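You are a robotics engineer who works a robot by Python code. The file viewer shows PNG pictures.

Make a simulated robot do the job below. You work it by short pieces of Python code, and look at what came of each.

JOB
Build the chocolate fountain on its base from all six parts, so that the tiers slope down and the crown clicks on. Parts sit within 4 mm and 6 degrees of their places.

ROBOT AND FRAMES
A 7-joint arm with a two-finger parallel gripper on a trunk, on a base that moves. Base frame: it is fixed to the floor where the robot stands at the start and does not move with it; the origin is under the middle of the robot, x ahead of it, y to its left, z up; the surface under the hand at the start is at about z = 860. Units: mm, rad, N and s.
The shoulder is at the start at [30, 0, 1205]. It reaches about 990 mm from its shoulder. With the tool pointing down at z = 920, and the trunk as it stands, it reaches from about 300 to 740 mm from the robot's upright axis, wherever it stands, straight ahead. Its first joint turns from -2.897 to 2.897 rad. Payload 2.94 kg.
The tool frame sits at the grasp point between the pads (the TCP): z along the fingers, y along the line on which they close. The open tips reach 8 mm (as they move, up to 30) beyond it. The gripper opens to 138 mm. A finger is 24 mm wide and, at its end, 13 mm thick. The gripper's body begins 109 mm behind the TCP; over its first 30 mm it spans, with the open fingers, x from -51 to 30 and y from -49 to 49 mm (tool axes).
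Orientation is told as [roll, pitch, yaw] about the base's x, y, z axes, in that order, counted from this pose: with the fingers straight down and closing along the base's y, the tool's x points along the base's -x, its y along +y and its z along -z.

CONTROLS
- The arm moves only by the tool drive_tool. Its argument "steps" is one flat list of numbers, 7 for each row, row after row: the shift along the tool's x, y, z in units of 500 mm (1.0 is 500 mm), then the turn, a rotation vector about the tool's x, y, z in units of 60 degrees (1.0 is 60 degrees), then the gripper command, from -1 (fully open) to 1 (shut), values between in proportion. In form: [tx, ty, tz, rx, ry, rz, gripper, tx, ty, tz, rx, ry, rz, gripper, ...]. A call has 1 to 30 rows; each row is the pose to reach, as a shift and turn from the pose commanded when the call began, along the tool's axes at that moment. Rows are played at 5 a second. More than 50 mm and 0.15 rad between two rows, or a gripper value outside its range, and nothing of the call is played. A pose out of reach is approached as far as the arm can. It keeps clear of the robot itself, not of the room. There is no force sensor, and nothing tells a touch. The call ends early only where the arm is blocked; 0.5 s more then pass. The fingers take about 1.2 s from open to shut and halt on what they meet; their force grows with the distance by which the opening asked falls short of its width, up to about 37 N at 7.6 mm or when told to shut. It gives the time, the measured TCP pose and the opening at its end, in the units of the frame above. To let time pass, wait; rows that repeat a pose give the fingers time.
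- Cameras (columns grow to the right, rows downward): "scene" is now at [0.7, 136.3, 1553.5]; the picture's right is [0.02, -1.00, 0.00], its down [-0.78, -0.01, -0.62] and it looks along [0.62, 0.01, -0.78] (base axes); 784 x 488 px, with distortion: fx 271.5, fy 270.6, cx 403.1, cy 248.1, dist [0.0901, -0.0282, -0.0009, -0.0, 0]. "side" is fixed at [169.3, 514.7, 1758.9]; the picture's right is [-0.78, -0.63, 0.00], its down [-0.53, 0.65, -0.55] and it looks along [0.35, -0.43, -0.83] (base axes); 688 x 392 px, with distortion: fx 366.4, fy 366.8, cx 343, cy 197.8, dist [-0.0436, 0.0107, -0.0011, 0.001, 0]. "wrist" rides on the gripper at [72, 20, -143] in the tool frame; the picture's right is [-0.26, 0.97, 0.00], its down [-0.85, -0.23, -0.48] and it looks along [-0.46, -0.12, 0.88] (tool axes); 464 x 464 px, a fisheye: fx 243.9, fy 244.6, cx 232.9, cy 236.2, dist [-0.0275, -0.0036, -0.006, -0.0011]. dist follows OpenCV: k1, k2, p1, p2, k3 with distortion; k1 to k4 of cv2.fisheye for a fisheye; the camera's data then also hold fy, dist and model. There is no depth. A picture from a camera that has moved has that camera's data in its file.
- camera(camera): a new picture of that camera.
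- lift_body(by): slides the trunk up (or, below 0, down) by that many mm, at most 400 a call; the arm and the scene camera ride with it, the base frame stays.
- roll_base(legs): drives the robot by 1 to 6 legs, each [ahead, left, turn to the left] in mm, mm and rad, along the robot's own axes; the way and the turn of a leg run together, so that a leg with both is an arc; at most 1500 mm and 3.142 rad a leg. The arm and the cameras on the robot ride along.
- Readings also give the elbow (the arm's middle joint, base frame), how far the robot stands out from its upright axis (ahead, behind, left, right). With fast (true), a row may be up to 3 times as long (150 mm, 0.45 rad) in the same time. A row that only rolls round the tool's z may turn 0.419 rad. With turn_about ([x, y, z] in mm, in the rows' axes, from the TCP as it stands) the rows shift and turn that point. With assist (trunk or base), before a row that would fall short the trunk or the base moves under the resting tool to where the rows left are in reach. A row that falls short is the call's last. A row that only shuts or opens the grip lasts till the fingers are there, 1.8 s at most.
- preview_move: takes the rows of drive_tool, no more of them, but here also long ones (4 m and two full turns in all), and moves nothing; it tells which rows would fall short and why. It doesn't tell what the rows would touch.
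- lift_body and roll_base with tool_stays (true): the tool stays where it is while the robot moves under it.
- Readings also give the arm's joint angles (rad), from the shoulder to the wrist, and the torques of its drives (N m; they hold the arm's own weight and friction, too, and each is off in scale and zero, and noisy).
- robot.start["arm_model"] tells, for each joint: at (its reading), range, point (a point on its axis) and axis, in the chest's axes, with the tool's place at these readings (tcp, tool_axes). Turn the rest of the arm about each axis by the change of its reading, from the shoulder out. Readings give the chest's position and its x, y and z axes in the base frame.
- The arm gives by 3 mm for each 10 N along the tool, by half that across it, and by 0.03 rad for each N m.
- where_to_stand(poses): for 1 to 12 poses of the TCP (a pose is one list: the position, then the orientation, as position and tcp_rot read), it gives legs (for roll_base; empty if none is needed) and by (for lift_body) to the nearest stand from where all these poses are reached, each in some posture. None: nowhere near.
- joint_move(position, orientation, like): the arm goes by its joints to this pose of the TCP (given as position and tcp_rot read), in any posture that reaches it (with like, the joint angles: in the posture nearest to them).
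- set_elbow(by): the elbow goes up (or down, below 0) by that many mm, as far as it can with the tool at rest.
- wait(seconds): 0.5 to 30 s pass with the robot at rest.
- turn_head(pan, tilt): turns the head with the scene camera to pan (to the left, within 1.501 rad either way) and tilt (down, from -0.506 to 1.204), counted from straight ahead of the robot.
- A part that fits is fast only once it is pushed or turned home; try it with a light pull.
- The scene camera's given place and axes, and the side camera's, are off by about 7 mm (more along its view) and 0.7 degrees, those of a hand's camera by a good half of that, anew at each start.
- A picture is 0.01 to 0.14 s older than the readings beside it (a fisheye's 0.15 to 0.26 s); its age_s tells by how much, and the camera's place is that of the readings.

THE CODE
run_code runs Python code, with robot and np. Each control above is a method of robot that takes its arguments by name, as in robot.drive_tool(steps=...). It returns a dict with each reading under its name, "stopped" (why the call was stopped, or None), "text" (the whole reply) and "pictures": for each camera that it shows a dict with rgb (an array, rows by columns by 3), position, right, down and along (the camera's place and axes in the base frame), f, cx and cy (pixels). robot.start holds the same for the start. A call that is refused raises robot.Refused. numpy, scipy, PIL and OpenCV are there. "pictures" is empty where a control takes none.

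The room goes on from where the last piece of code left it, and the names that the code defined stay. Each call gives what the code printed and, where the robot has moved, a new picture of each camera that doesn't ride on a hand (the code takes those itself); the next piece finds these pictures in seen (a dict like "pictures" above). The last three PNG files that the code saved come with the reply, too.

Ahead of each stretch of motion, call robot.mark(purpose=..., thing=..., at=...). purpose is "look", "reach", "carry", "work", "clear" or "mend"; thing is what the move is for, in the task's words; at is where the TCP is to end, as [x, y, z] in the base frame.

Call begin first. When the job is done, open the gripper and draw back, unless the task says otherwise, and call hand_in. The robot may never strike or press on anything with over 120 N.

Request:
begin()

```text
The code runs in /workdir/runs/start0.
clock: 0.0
position: [431.8, 23.1, 1182.8]
tcp_rot: [-0.001, 0.0, 0.001]
opening: 138.0
joint angles: [0.218, 0.094, 0.295, 1.878, -0.03, 1.173, 0.086]
joint torques: [-0.79, -12.31, 0.2, -7.32, -0.07, 0.11, 0.13]
elbow: [95.9, -4.2, 1558.0]
trunk travel left (down, up): [-425.0, 29.0]
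robot x, y, heading: [-1.3, 2.3, 0.004]
stands out: [483.0, 283.0, 283.0, 283.0]
chest position: [0.2, -0.5, 1205.3]
chest axes: [[1.0, 0.0, 0.0], [0.0, 1.0, 0.0], [0.0, 0.0, 1.0]]
head pan, tilt: [0.016, 0.899]
at 0 s; pictures: scene, side
```

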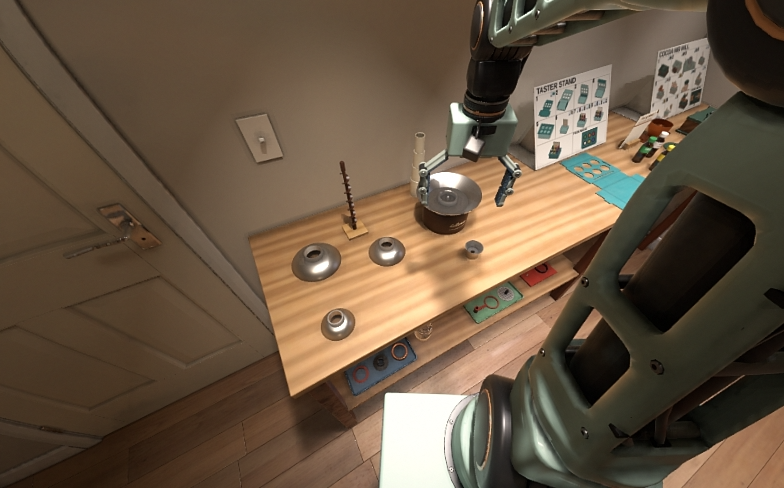

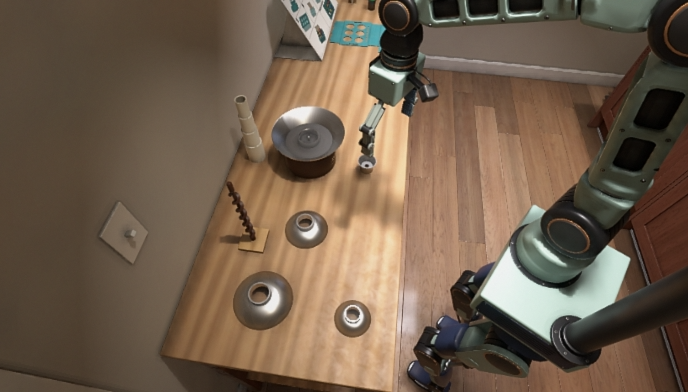

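```python
from PIL import Image
import json
print({k:(v if k not in('pictures',) else None) for k,v in robot.start.items()})
P=robot.start['pictures']
for k,v in P.items(): print(k,{a:b for a,b in v.items() if a!='rgb'})
w=robot.camera(camera='wrist')
print(w['text'])
W=w['pictures']['wrist']
print({a:b for a,b in W.items() if a!='rgb'})
def save(img,name,box=None,s=3):
    im=Image.fromarray(np.asarray(img).astype(np.uint8))
    if box: im=im.crop(box)
    im=im.resize((int(im.width*s),int(im.height*s)),Image.BICUBIC)
    im.save(name)
save(P['scene']['rgb'],'a.png',(270,110,540,360),4)
save(P['side']['rgb'],'b.png',(190,70,420,350),4)
save(W['rgb'],'c.png',None,2)
```

```text
{'stopped': None, 'text': 'clock: 0.0\nposition: [431.8, 23.1, 1182.8]\ntcp_rot: [-0.001, 0.0, 0.001]\nopening: 138.0\njoint angles: [0.218, 0.094, 0.295, 1.878, -0.03, 1.173, 0.086]\njoint torques: [-0.79, -12.31, 0.2, -7.32, -0.07, 0.11, 0.13]\nelbow: [95.9, -4.2, 1558.0]\ntrunk travel left (down, up): [-425.0, 29.0]\nrobot x, y, heading: [-1.3, 2.3, 0.004]\nstands out: [483.0, 283.0, 283.0, 283.0]\nchest position: [0.2, -0.5, 1205.3]\nchest axes: [[1.0, 0.0, 0.0], [0.0, 1.0, 0.0], [0.0, 0.0, 1.0]]\nhead pan, tilt: [0.016, 0.899]', 'clock': 0.0, 'position': [431.8, 23.1, 1182.8], 'tcp_rot': [-0.001, 0.0, 0.001], 'opening': 138.0, 'joint angles': [0.218, 0.094, 0.295, 1.878, -0.03, 1.173, 0.086], 'joint torques': [-0.79, -12.31, 0.2, -7.32, -0.07, 0.11, 0.13], 'elbow': [95.9, -4.2, 1558.0], 'trunk travel left (down, up)': [-425.0, 29.0], 'robot x, y, heading': [-1.3, 2.3, 0.004], 'stands out': [483.0, 283.0, 283.0, 283.0], 'chest position': [0.2, -0.5, 1205.3], 'chest axes': [[1.0, 0.0, 0.0], [0.0, 1.0, 0.0], [0.0, 0.0, 1.0]], 'head pan, tilt': [0.016, 0.899], 'pictures': None, 'arm_model': {'at':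 [0.21852, 0.0946, 0.29409, 1.87867, -0.02985, 1.17251, 0.08587], 'range': [[-2.86234, 2.86234], [-1.46608, 2.05949], [-2.56563, 2.56563], [0.03491, 2.56563], [-2.86234, 2.86234], [-2.00713, 2.00713], [-3.00197, 3.00197]], 'point': [[30.0, 0.0, -140.0], [30.0, 0.0, 0.0], [40.0, -2.2, 107.5], [97.2, -4.8, 355.3], [213.3, 4.2, 343.4], [431.9, 23.1, 251.0], [431.9, 23.0, 181.0]], 'axis': [[0.0, 0.0, -1.0], [0.2168, 0.9762, 0.0], [0.0923, -0.0205, 0.9955], [-0.0743, 0.9969, 0.0274], [0.9183, 0.0791, -0.3879], [-0.0859, 0.9963, -0.0001], [-0.0001, -0.0001, -1.0]], 'slides': [False, False, False, False, False, False, False], 'tcp': [431.9, 23.0, -21.0], 'tool_axes': [[-1.0, 0.0, 0.0001], [0.0, 1.0, -0.0001], [-0.0001, -0.0001, -1.0]]}}
scene {'position': array([7.0000e-01, 1.3630e+02, 1.5535e+03]), 'right': array([ 0.0156, -0.9999,  0.    ]), 'down': array([-0.7822, -0.0122, -0.6229]), 'along': array([ 0.6228,  0.0097, -0.7823]), 'f': 271.5, 'cx': 403.1, 'cy': 248.1, 'fy': 270.6, 'dist': array([ 0.0901, -0.0282, -0.0009, -0.    ,  0.    ]), 'model': 'radial', 'age_s': 0.088}
wrist {'position': array([ 359.7,   40.7, 1325.6]), 'right': array([ 0.2619,  0.9651, -0.001 ]), 'down': array([ 0.8489, -0.2298,  0.476 ]), 'along': array([ 0.4591, -0.1256, -0.8794]), 'f': 243.9, 'cx': 232.9, 'cy': 236.2, 'fy': 244.6, 'dist': array([-0.0275, -0.0036, -0.006 , -0.0011]), 'model': 'fisheye', 'age_s': 0.192}
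side {'position': array([ 169.3,  514.7, 1758.9]), 'right': array([-0.7767, -0.6299,  0.    ]), 'down': array([-0.5255,  0.648 , -0.5513]), 'along': array([ 0.3472, -0.4282, -0.8343]), 'f': 366.4, 'cx': 343.0, 'cy': 197.8, 'fy': 366.8, 'dist': array([-0.0436,  0.0107, -0.0011,  0.001 ,  0.    ]), 'model': 'radial', 'age_s': 0.094}
taken
{'position': array([ 359.7,   40.7, 1325.6]), 'right': array([ 0.2619,  0.9651, -0.001 ]), 'down': array([ 0.8489, -0.2298,  0.476 ]), 'along': array([ 0.4591, -0.1256, -0.8794]), 'f': 243.9, 'cx': 232.9, 'cy': 236.2, 'fy': 244.6, 'dist': array([-0.0275, -0.0036, -0.006 , -0.0011]), 'model': 'fisheye', 'age_s': 0.192}
at 0 s; pictures: a.png, b.png, c.png
```

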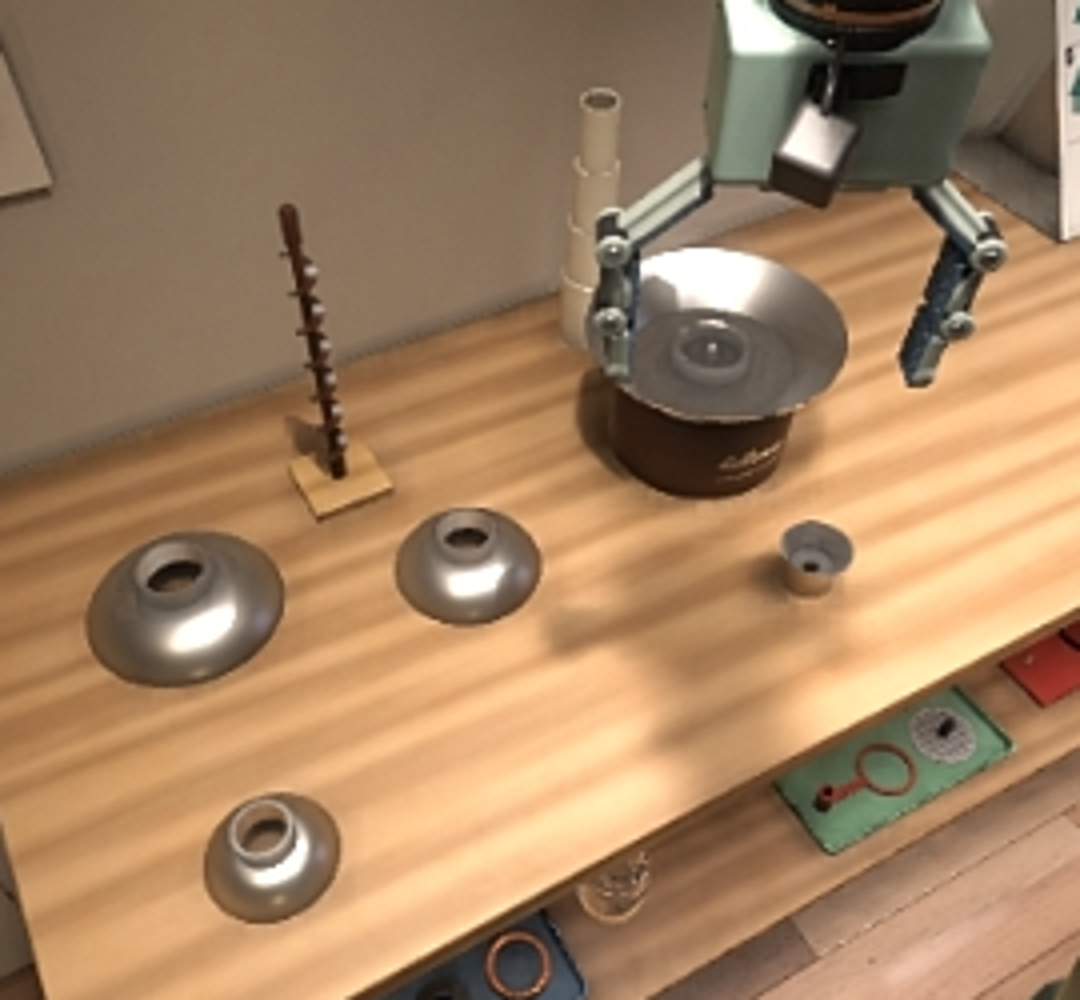

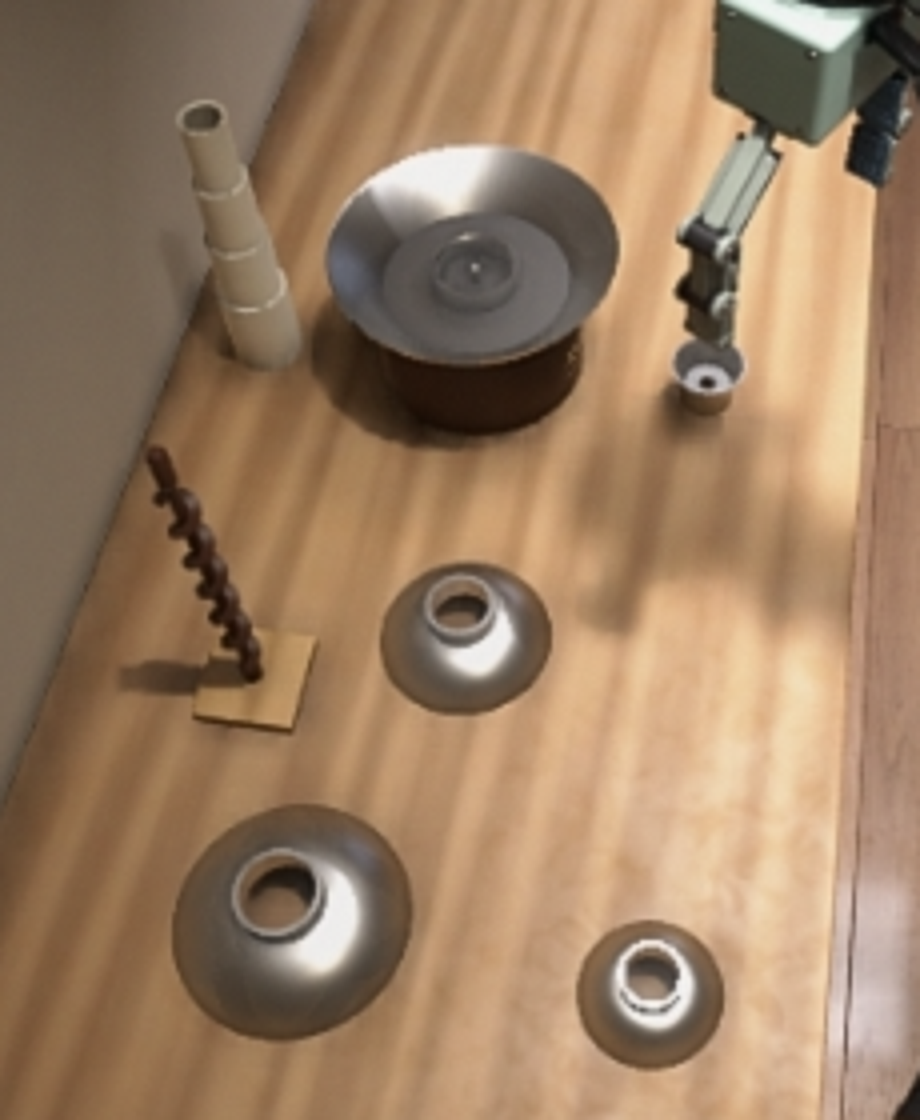

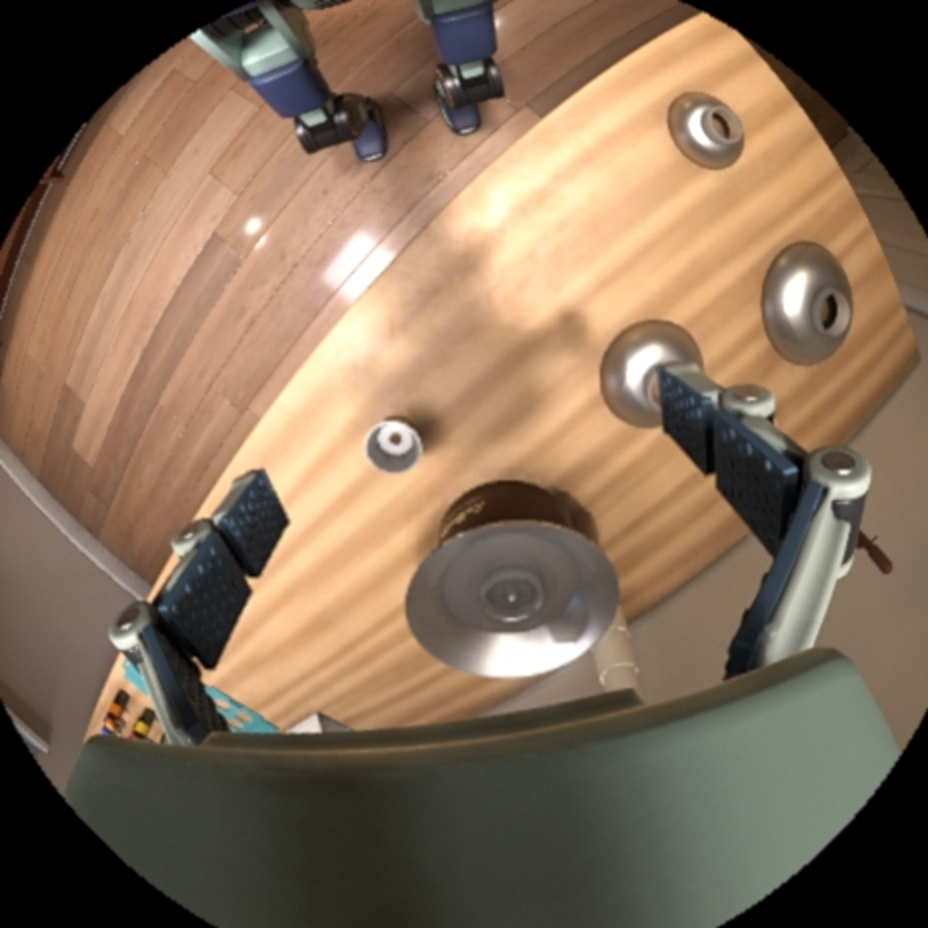

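```python
import cv2
from scipy.spatial.transform import Rotation as Rot
from scipy.optimize import least_squares
def camR(c): 
    R=np.array([c['right'],c['down'],c['along']],float)
    u,s,vt=np.linalg.svd(R); return u@vt
def K(c): return np.array([[c['f'],0,c['cx']],[0,c['fy'],c['cy']],[0,0,1.]])
def proj(c,X):
    X=np.atleast_2d(np.array(X,float)); Y=(X-np.array(c['position']))@camR(c).T
    if c['model']=='fisheye':
        r=np.hypot(Y[:,0],Y[:,1]); th=np.arctan2(r,Y[:,2]); k=c['dist']
        td=th*(1+k[0]*th**2+k[1]*th**4+k[2]*th**6+k[3]*th**8)
        r=np.maximum(r,1e-9)
        return np.c_[c['f']*td*Y[:,0]/r+c['cx'],c['fy']*td*Y[:,1]/r+c['cy']]
    p,_=cv2.projectPoints(Y,np.zeros(3),np.zeros(3),K(c),np.array(c['dist'],float)); return p[:,0]
def ray(c,uv):
    uv=np.atleast_2d(np.array(uv,float))
    if c['model']=='fisheye':
        x=(uv[:,0]-c['cx'])/c['f'];y=(uv[:,1]-c['cy'])/c['fy'];td=np.hypot(x,y);th=td.copy();k=c['dist']
        for i in range(30):
            f=th*(1+k[0]*th**2+k[1]*th**4+k[2]*th**6+k[3]*th**8)-td
            df=1+3*k[0]*th**2+5*k[1]*th**4+7*k[2]*th**6+9*k[3]*th**8
            th-=f/df
        td=np.maximum(td,1e-9)
        d=np.c_[np.sin(th)*x/td,np.sin(th)*y/td,np.cos(th)]
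    else:
        p=cv2.undistortPointsIter(uv[:,None,:],K(c),np.array(c['dist'],float),None,None,(3,100,1e-9))[:,0]
        d=np.c_[p,np.ones(len(p))]; d/=np.linalg.norm(d,axis=1)[:,None]
    return d@camR(c)
def onz(c,uv,z):
    d=ray(c,uv);p=np.array(c['position']);t=(z-p[2])/d[:,2];return p+d*t[:,None]
def tri(obs):
    A=np.zeros((3,3));b=np.zeros(3)
    for c,uv in obs:
        d=ray(c,uv)[0];M=np.eye(3)-np.outer(d,d);A+=M;b+=M@np.array(c['position'])
    X=np.linalg.solve(A,b)
    return X,[np.round(proj(c,X)[0]-uv,1) for c,uv in obs]
from PIL import ImageDraw
def zoom(c,box,s,name=None,pts=None,grid=10,gamma=1.0,lines=None):
    im=np.asarray(c['rgb']).astype(np.uint8)
    if gamma!=1: im=(255*(im/255.)**gamma).astype(np.uint8)
    x0,y0,x1,y1=box
    I=Image.fromarray(im).crop(box).resize(((x1-x0)*s,(y1-y0)*s),Image.BICUBIC)
    D=ImageDraw.Draw(I)
    f=lambda u,v:((u-x0+.5)*s,(v-y0+.5)*s)
    if grid:
        for u in range(-(-x0//grid)*grid,x1,grid):
            X=f(u,0)[0];D.line([X,0,X,8],fill=(0,255,255));D.text((X+2,8),str(u),fill=(0,255,255))
        for v in range(-(-y0//grid)*grid,y1,grid):
            Y=f(0,v)[1];D.line([0,Y,8,Y],fill=(0,255,255));D.text((10,Y-4),str(v),fill=(0,255,255))
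        for u in range(-(-x0//grid)*grid,x1,grid):
            for v in range(-(-y0//grid)*grid,y1,grid):
                X,Y=f(u,v);D.ellipse([X-1,Y-1,X+1,Y+1],fill=(0,255,255))
    if pts is not None:
        for u,v in pts:
            X,Y=f(u,v);D.ellipse([X-1,Y-1,X+1,Y+1],fill=(255,0,0))
    if name:I.save(name)
    return I
S0=P['scene'];D0=P['side'];W0=W
zoom(S0,(390,120,500,270),8,'a.png')
zoom(D0,(220,85,390,190),8,'b.png')
zoom(W0,(170,195,330,355),7,'c.png')
```

```text
at 0 s; pictures: a.png, b.png, c.png
```

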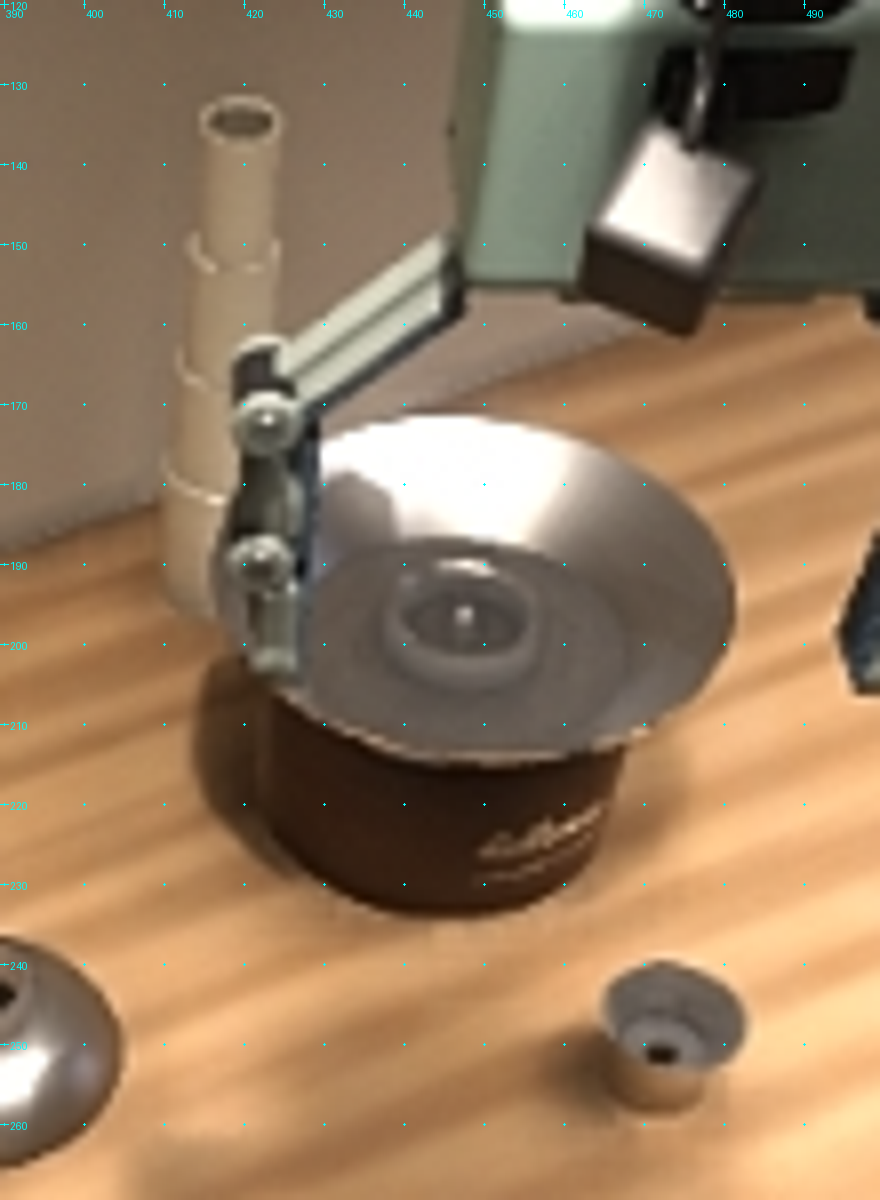

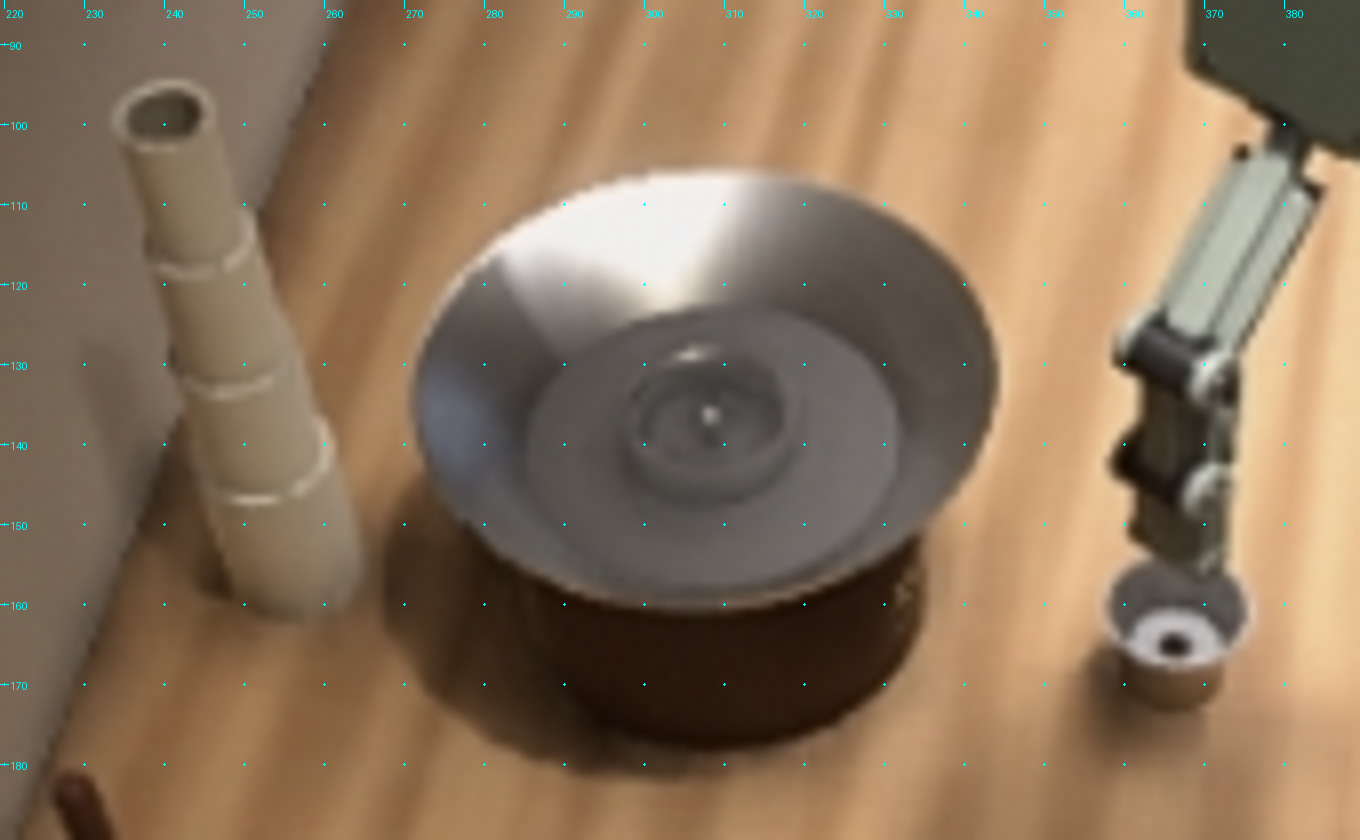

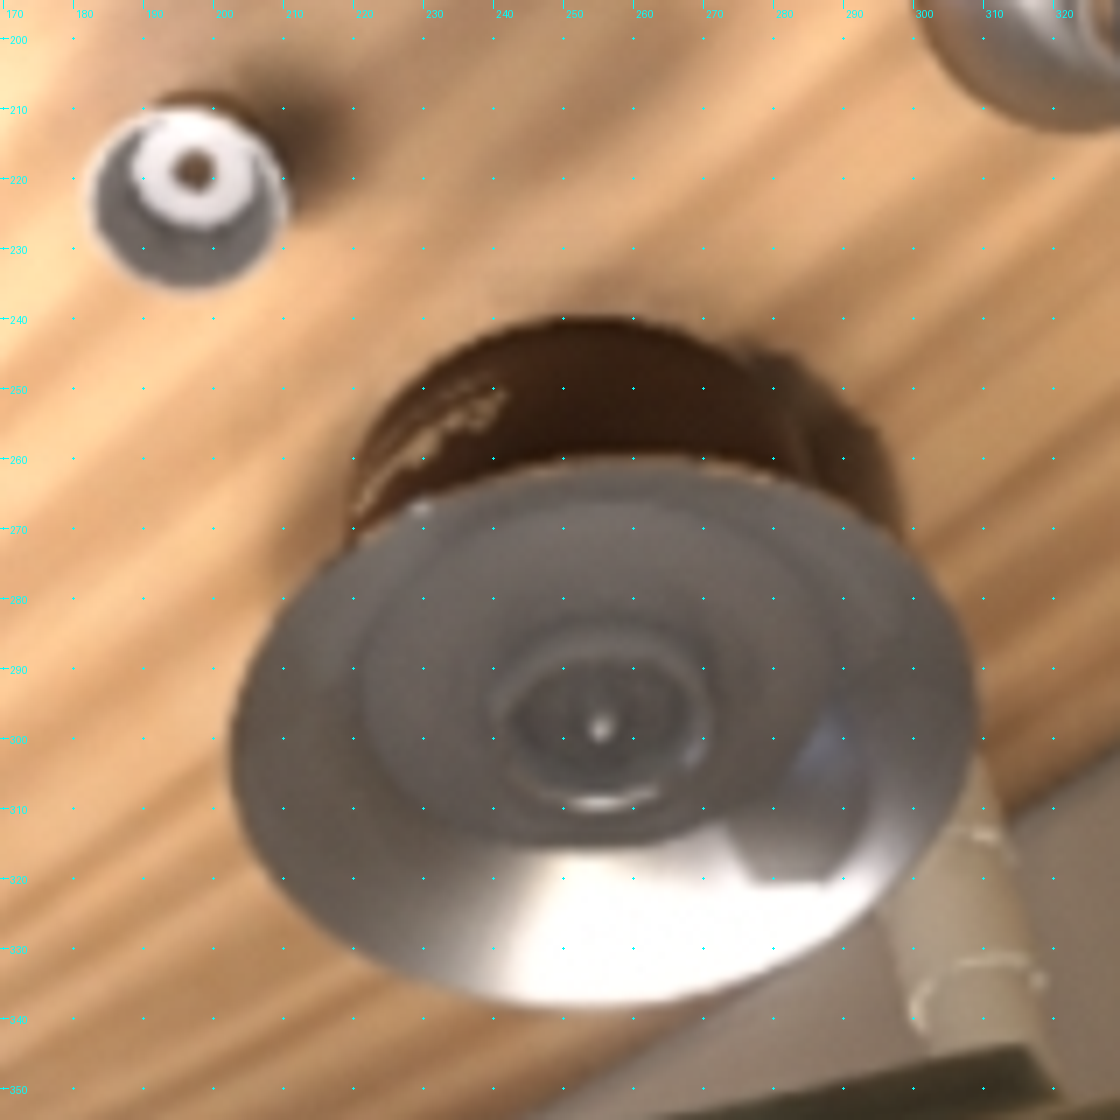

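```python
zoom(S0,(285,155,415,345),7,'a.png')
zoom(D0,(220,175,380,345),7,'b.png')
zoom(W0,(290,35,460,300),5,'c.png')
for n,o in dict(pin=[(S0,(447.5,196.2)),(D0,(308.2,136.2)),(W0,(255.3,298.5))],
 crownhole=[(S0,(472,251.2)),(D0,(366.3,165)),(W0,(197.2,218.8))],
 coltop=[(S0,(419.6,134.5)),(D0,(240,98.8))]).items(): print(n,tri(o))
```

```text
pin (array([727.44749127,  -8.20918045, 935.88444394]), [array([ 1.2, -1.1]), array([0.3, 2.4]), array([0.3, 1.1])])
crownhole (array([553.6398175 , -85.76451088, 854.3309637 ]), [array([ 1.9, -1.4]), array([2.2, 3.2]), array([2.7, 3.1])])
coltop (array([ 875.6884129 ,   92.31776004, 1072.64972857]), [array([ 0.8, -1.2]), array([0. , 1.6])])
at 0 s; pictures: a.png, b.png, c.png
```

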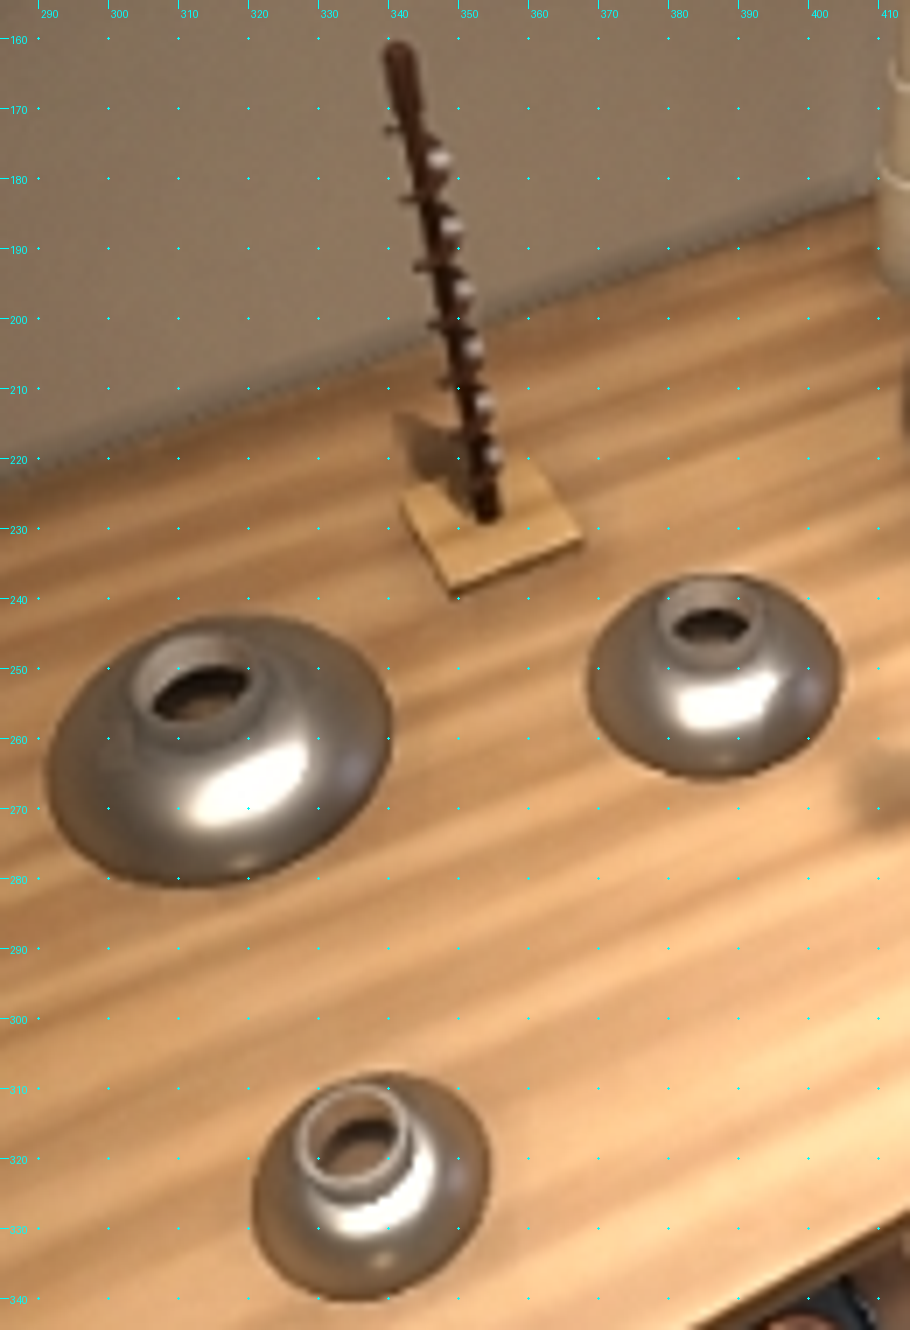

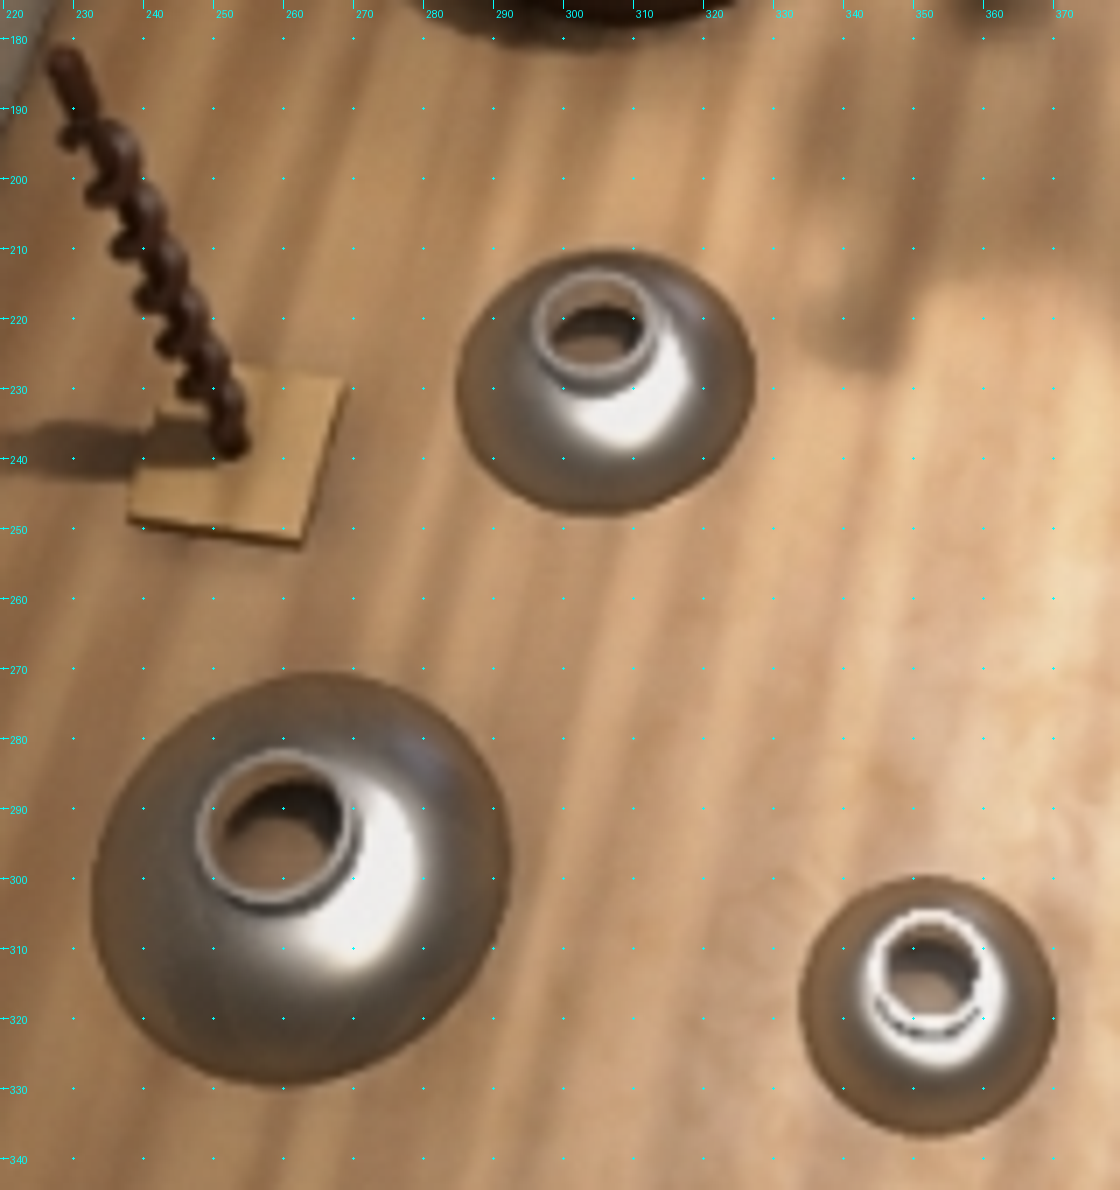

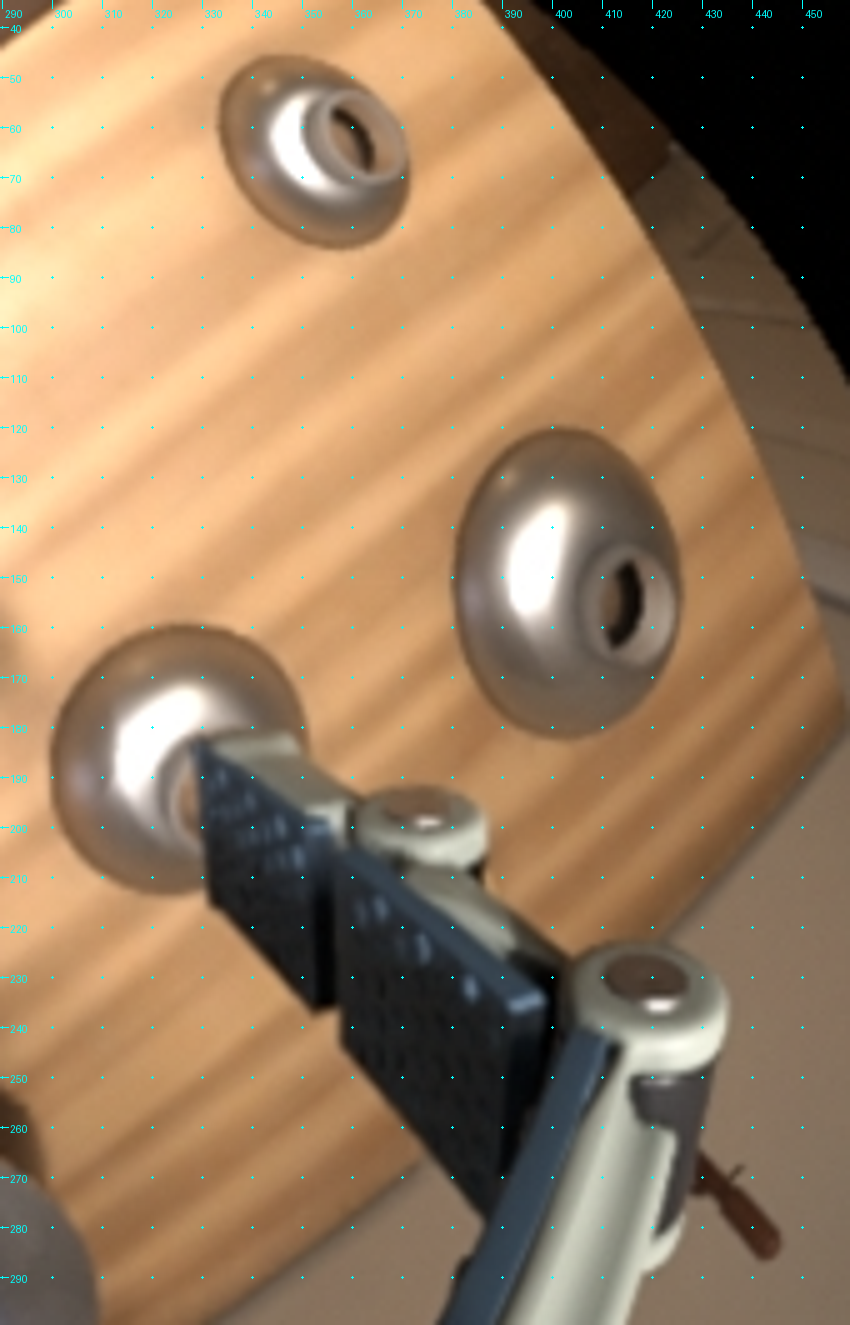

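```python
pts=dict(pin=[('S',(447.5,196.2)),('D',(308.2,136.2)),('W',(255.3,298.5))],
 crownhole=[('S',(472,251.2)),('D',(366.3,165)),('W',(197.2,218.8))],
 coltop=[('S',(419.6,134.5)),('D',(240,98.8))],
 augtop=[('S',(341.4,161.6)),('D',(228.6,183)),('W',(443,283.5))],
 Ltop=[('S',(312.3,251)),('D',(258.6,292.6)),('W',(416.5,155.7))],
 Mtop=[('S',(385.8,242)),('D',(304.3,220.6))],
 Stop=[('S',(335.0,316.5)),('D',(352.3,312.6)),('W',(362.3,61.7))],
 h1=[('S',(349.3,238.6)),('D',(262.2,251.3))],
 h2=[('S',(367.7,230.7)),('D',(268.7,228.8))],
 h3=[('S',(341.8,226)),('D',(237.6,248))],
 )
C0=dict(S=S0,D=D0,W=W0)
for n,o in pts.items():
    X,r=tri([(C0[c],np.array(uv)) for c,uv in o]);print(n,X.round(1),r)
zoom(S0,(235,225,345,405),6,'a.png')
zoom(D0,(150,300,420,392),5,'b.png')
zoom(W0,(20,200,200,390),6,'c.png',gamma=0.7)
```

```text
pin [727.4  -8.2 935.9] [array([ 1.2, -1.1]), array([0.3, 2.4]), array([0.3, 1.1])]
crownhole [553.6 -85.8 854.3] [array([ 1.9, -1.4]), array([2.2, 3.2]), array([2.7, 3.1])]
coltop [ 875.7   92.3 1072.6] [array([ 0.8, -1.2]), array([0. , 1.6])]
augtop [ 641.8  314.8 1123.2] [array([-1.2, -1.2]), array([1.7, 2. ]), array([-1.4,  2.2])]
Ltop [501.4 415.7 905.4] [array([ 0.2, -0.1]), array([2.6, 2.3]), array([1.2, 3.5])]
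Mtop [561.5 197.1 887.9] [array([ 1.1, -1.6]), array([0.4, 2.2])]
Stop [297.3 310.4 902.5] [array([ 1.3, -1.1]), array([3.3, 2.6]), array([2.6, 3.2])]
h1 [603.1 325.7 851.9] [array([ 0.8, -1.2]), array([0.4, 1.8])]
h2 [637.5 266.5 855. ] [array([ 0.8, -1.1]), array([0.3, 1.7])]
h3 [664.1 361.  848.6] [array([ 0.8, -1.2]), array([0.3, 1.8])]
at 0 s; pictures: a.png, b.png, c.png
```

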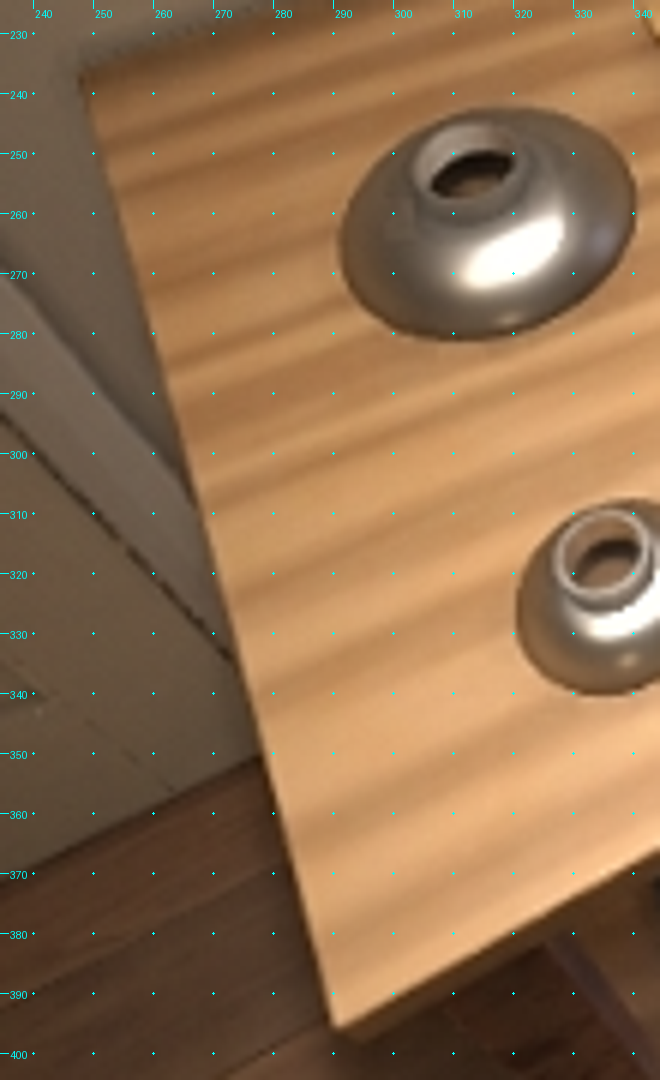

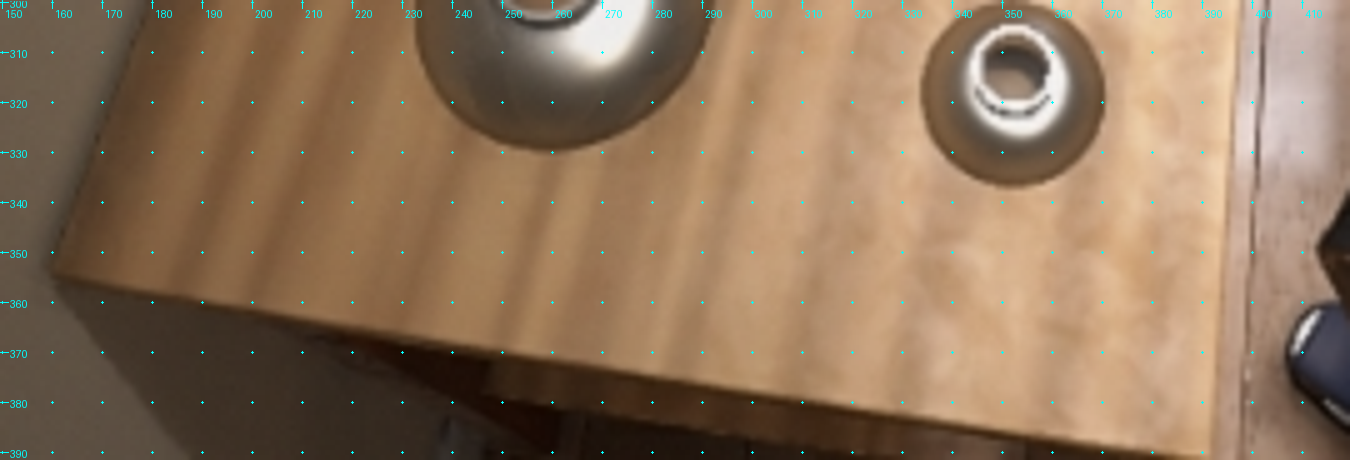

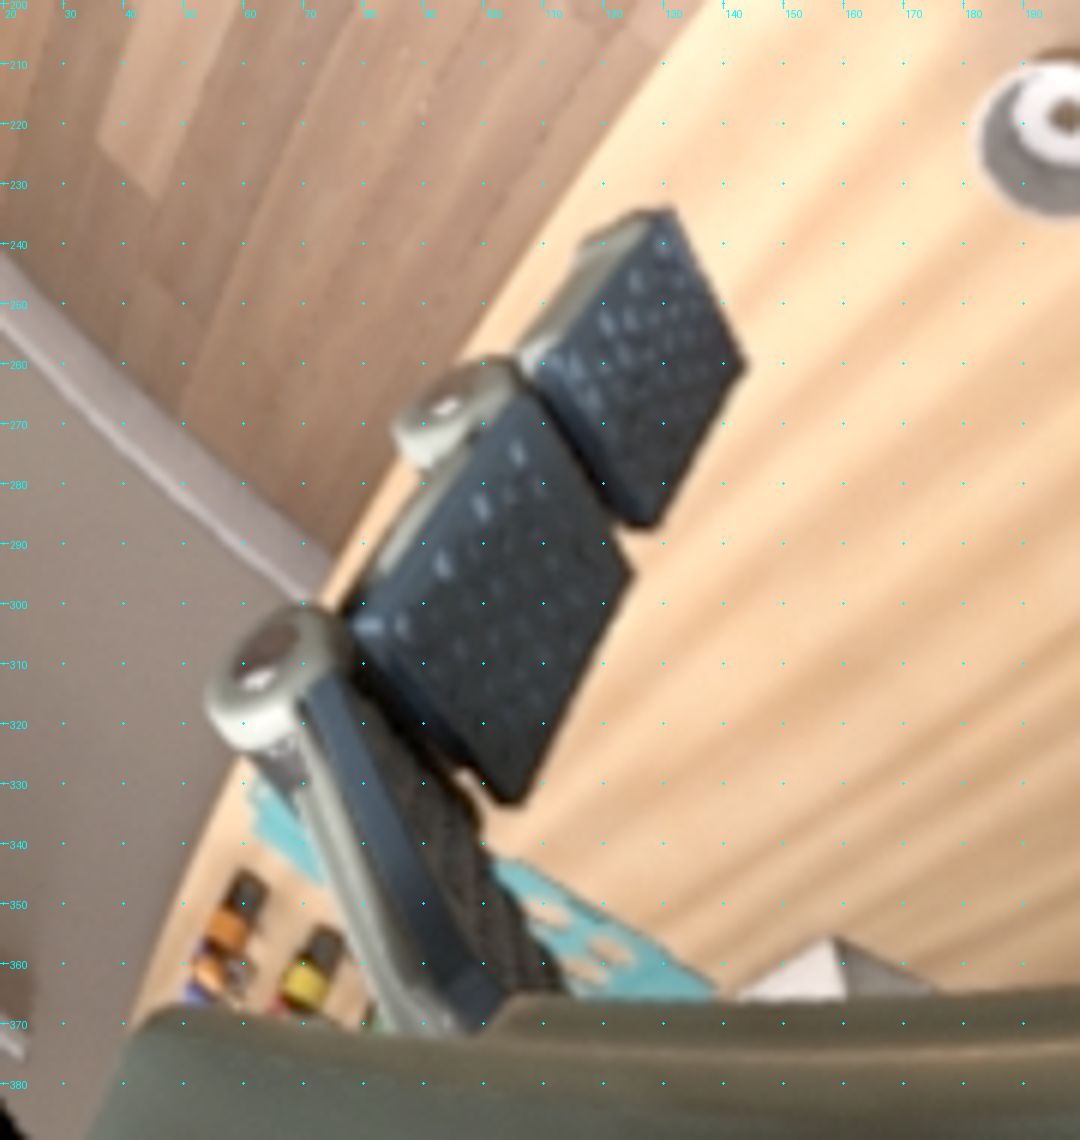

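```python
R0=np.diag([-1.,1,-1])
def toolR(rpy): return Rot.from_euler('xyz',rpy).as_matrix()@R0
def T2W(r,p): return np.array(r['position'])+np.atleast_2d(p)@toolR(r['tcp_rot']).T
st=robot.start
tips=[(sx*12,sy*69,z) for sy in(-1,1) for sx in(1,-1) for z in (8,)]
for c in (W0,S0,D0): print(proj(c,T2W(st,tips)).round(1).tolist())
Rt=toolR(st['tcp_rot'])
print((W0['position']-np.array(st['position']))@Rt, camR(W0)@Rt)
zoom(W0,(100,160,400,340),4,'a.png',pts=proj(W0,T2W(st,tips)),grid=20)
zoom(S0,(405,90,535,220),8,'b.png',pts=proj(S0,T2W(st,tips)))
zoom(D0,(345,40,450,180),8,'c.png',pts=proj(D0,T2W(st,tips)))
```

```text
[[141.4, 235.2], [154.1, 261.4], [329.3, 188.0], [332.4, 219.1]]
[[496.5, 203.8], [494.3, 195.9], [427.9, 203.6], [427.5, 195.8]]
[[414.2, 120.1], [405.2, 115.2], [377.8, 157.3], [368.4, 151.7]]
[  72.08236395   17.52928238 -142.81760069] [[-2.62856168e-01  9.64835025e-01  9.55171263e-05]
 [-8.48654334e-01 -2.31157220e-01 -4.75764817e-01]
 [-4.59012480e-01 -1.25138778e-01  8.79572527e-01]]
at 0 s; pictures: a.png, b.png, c.png
```

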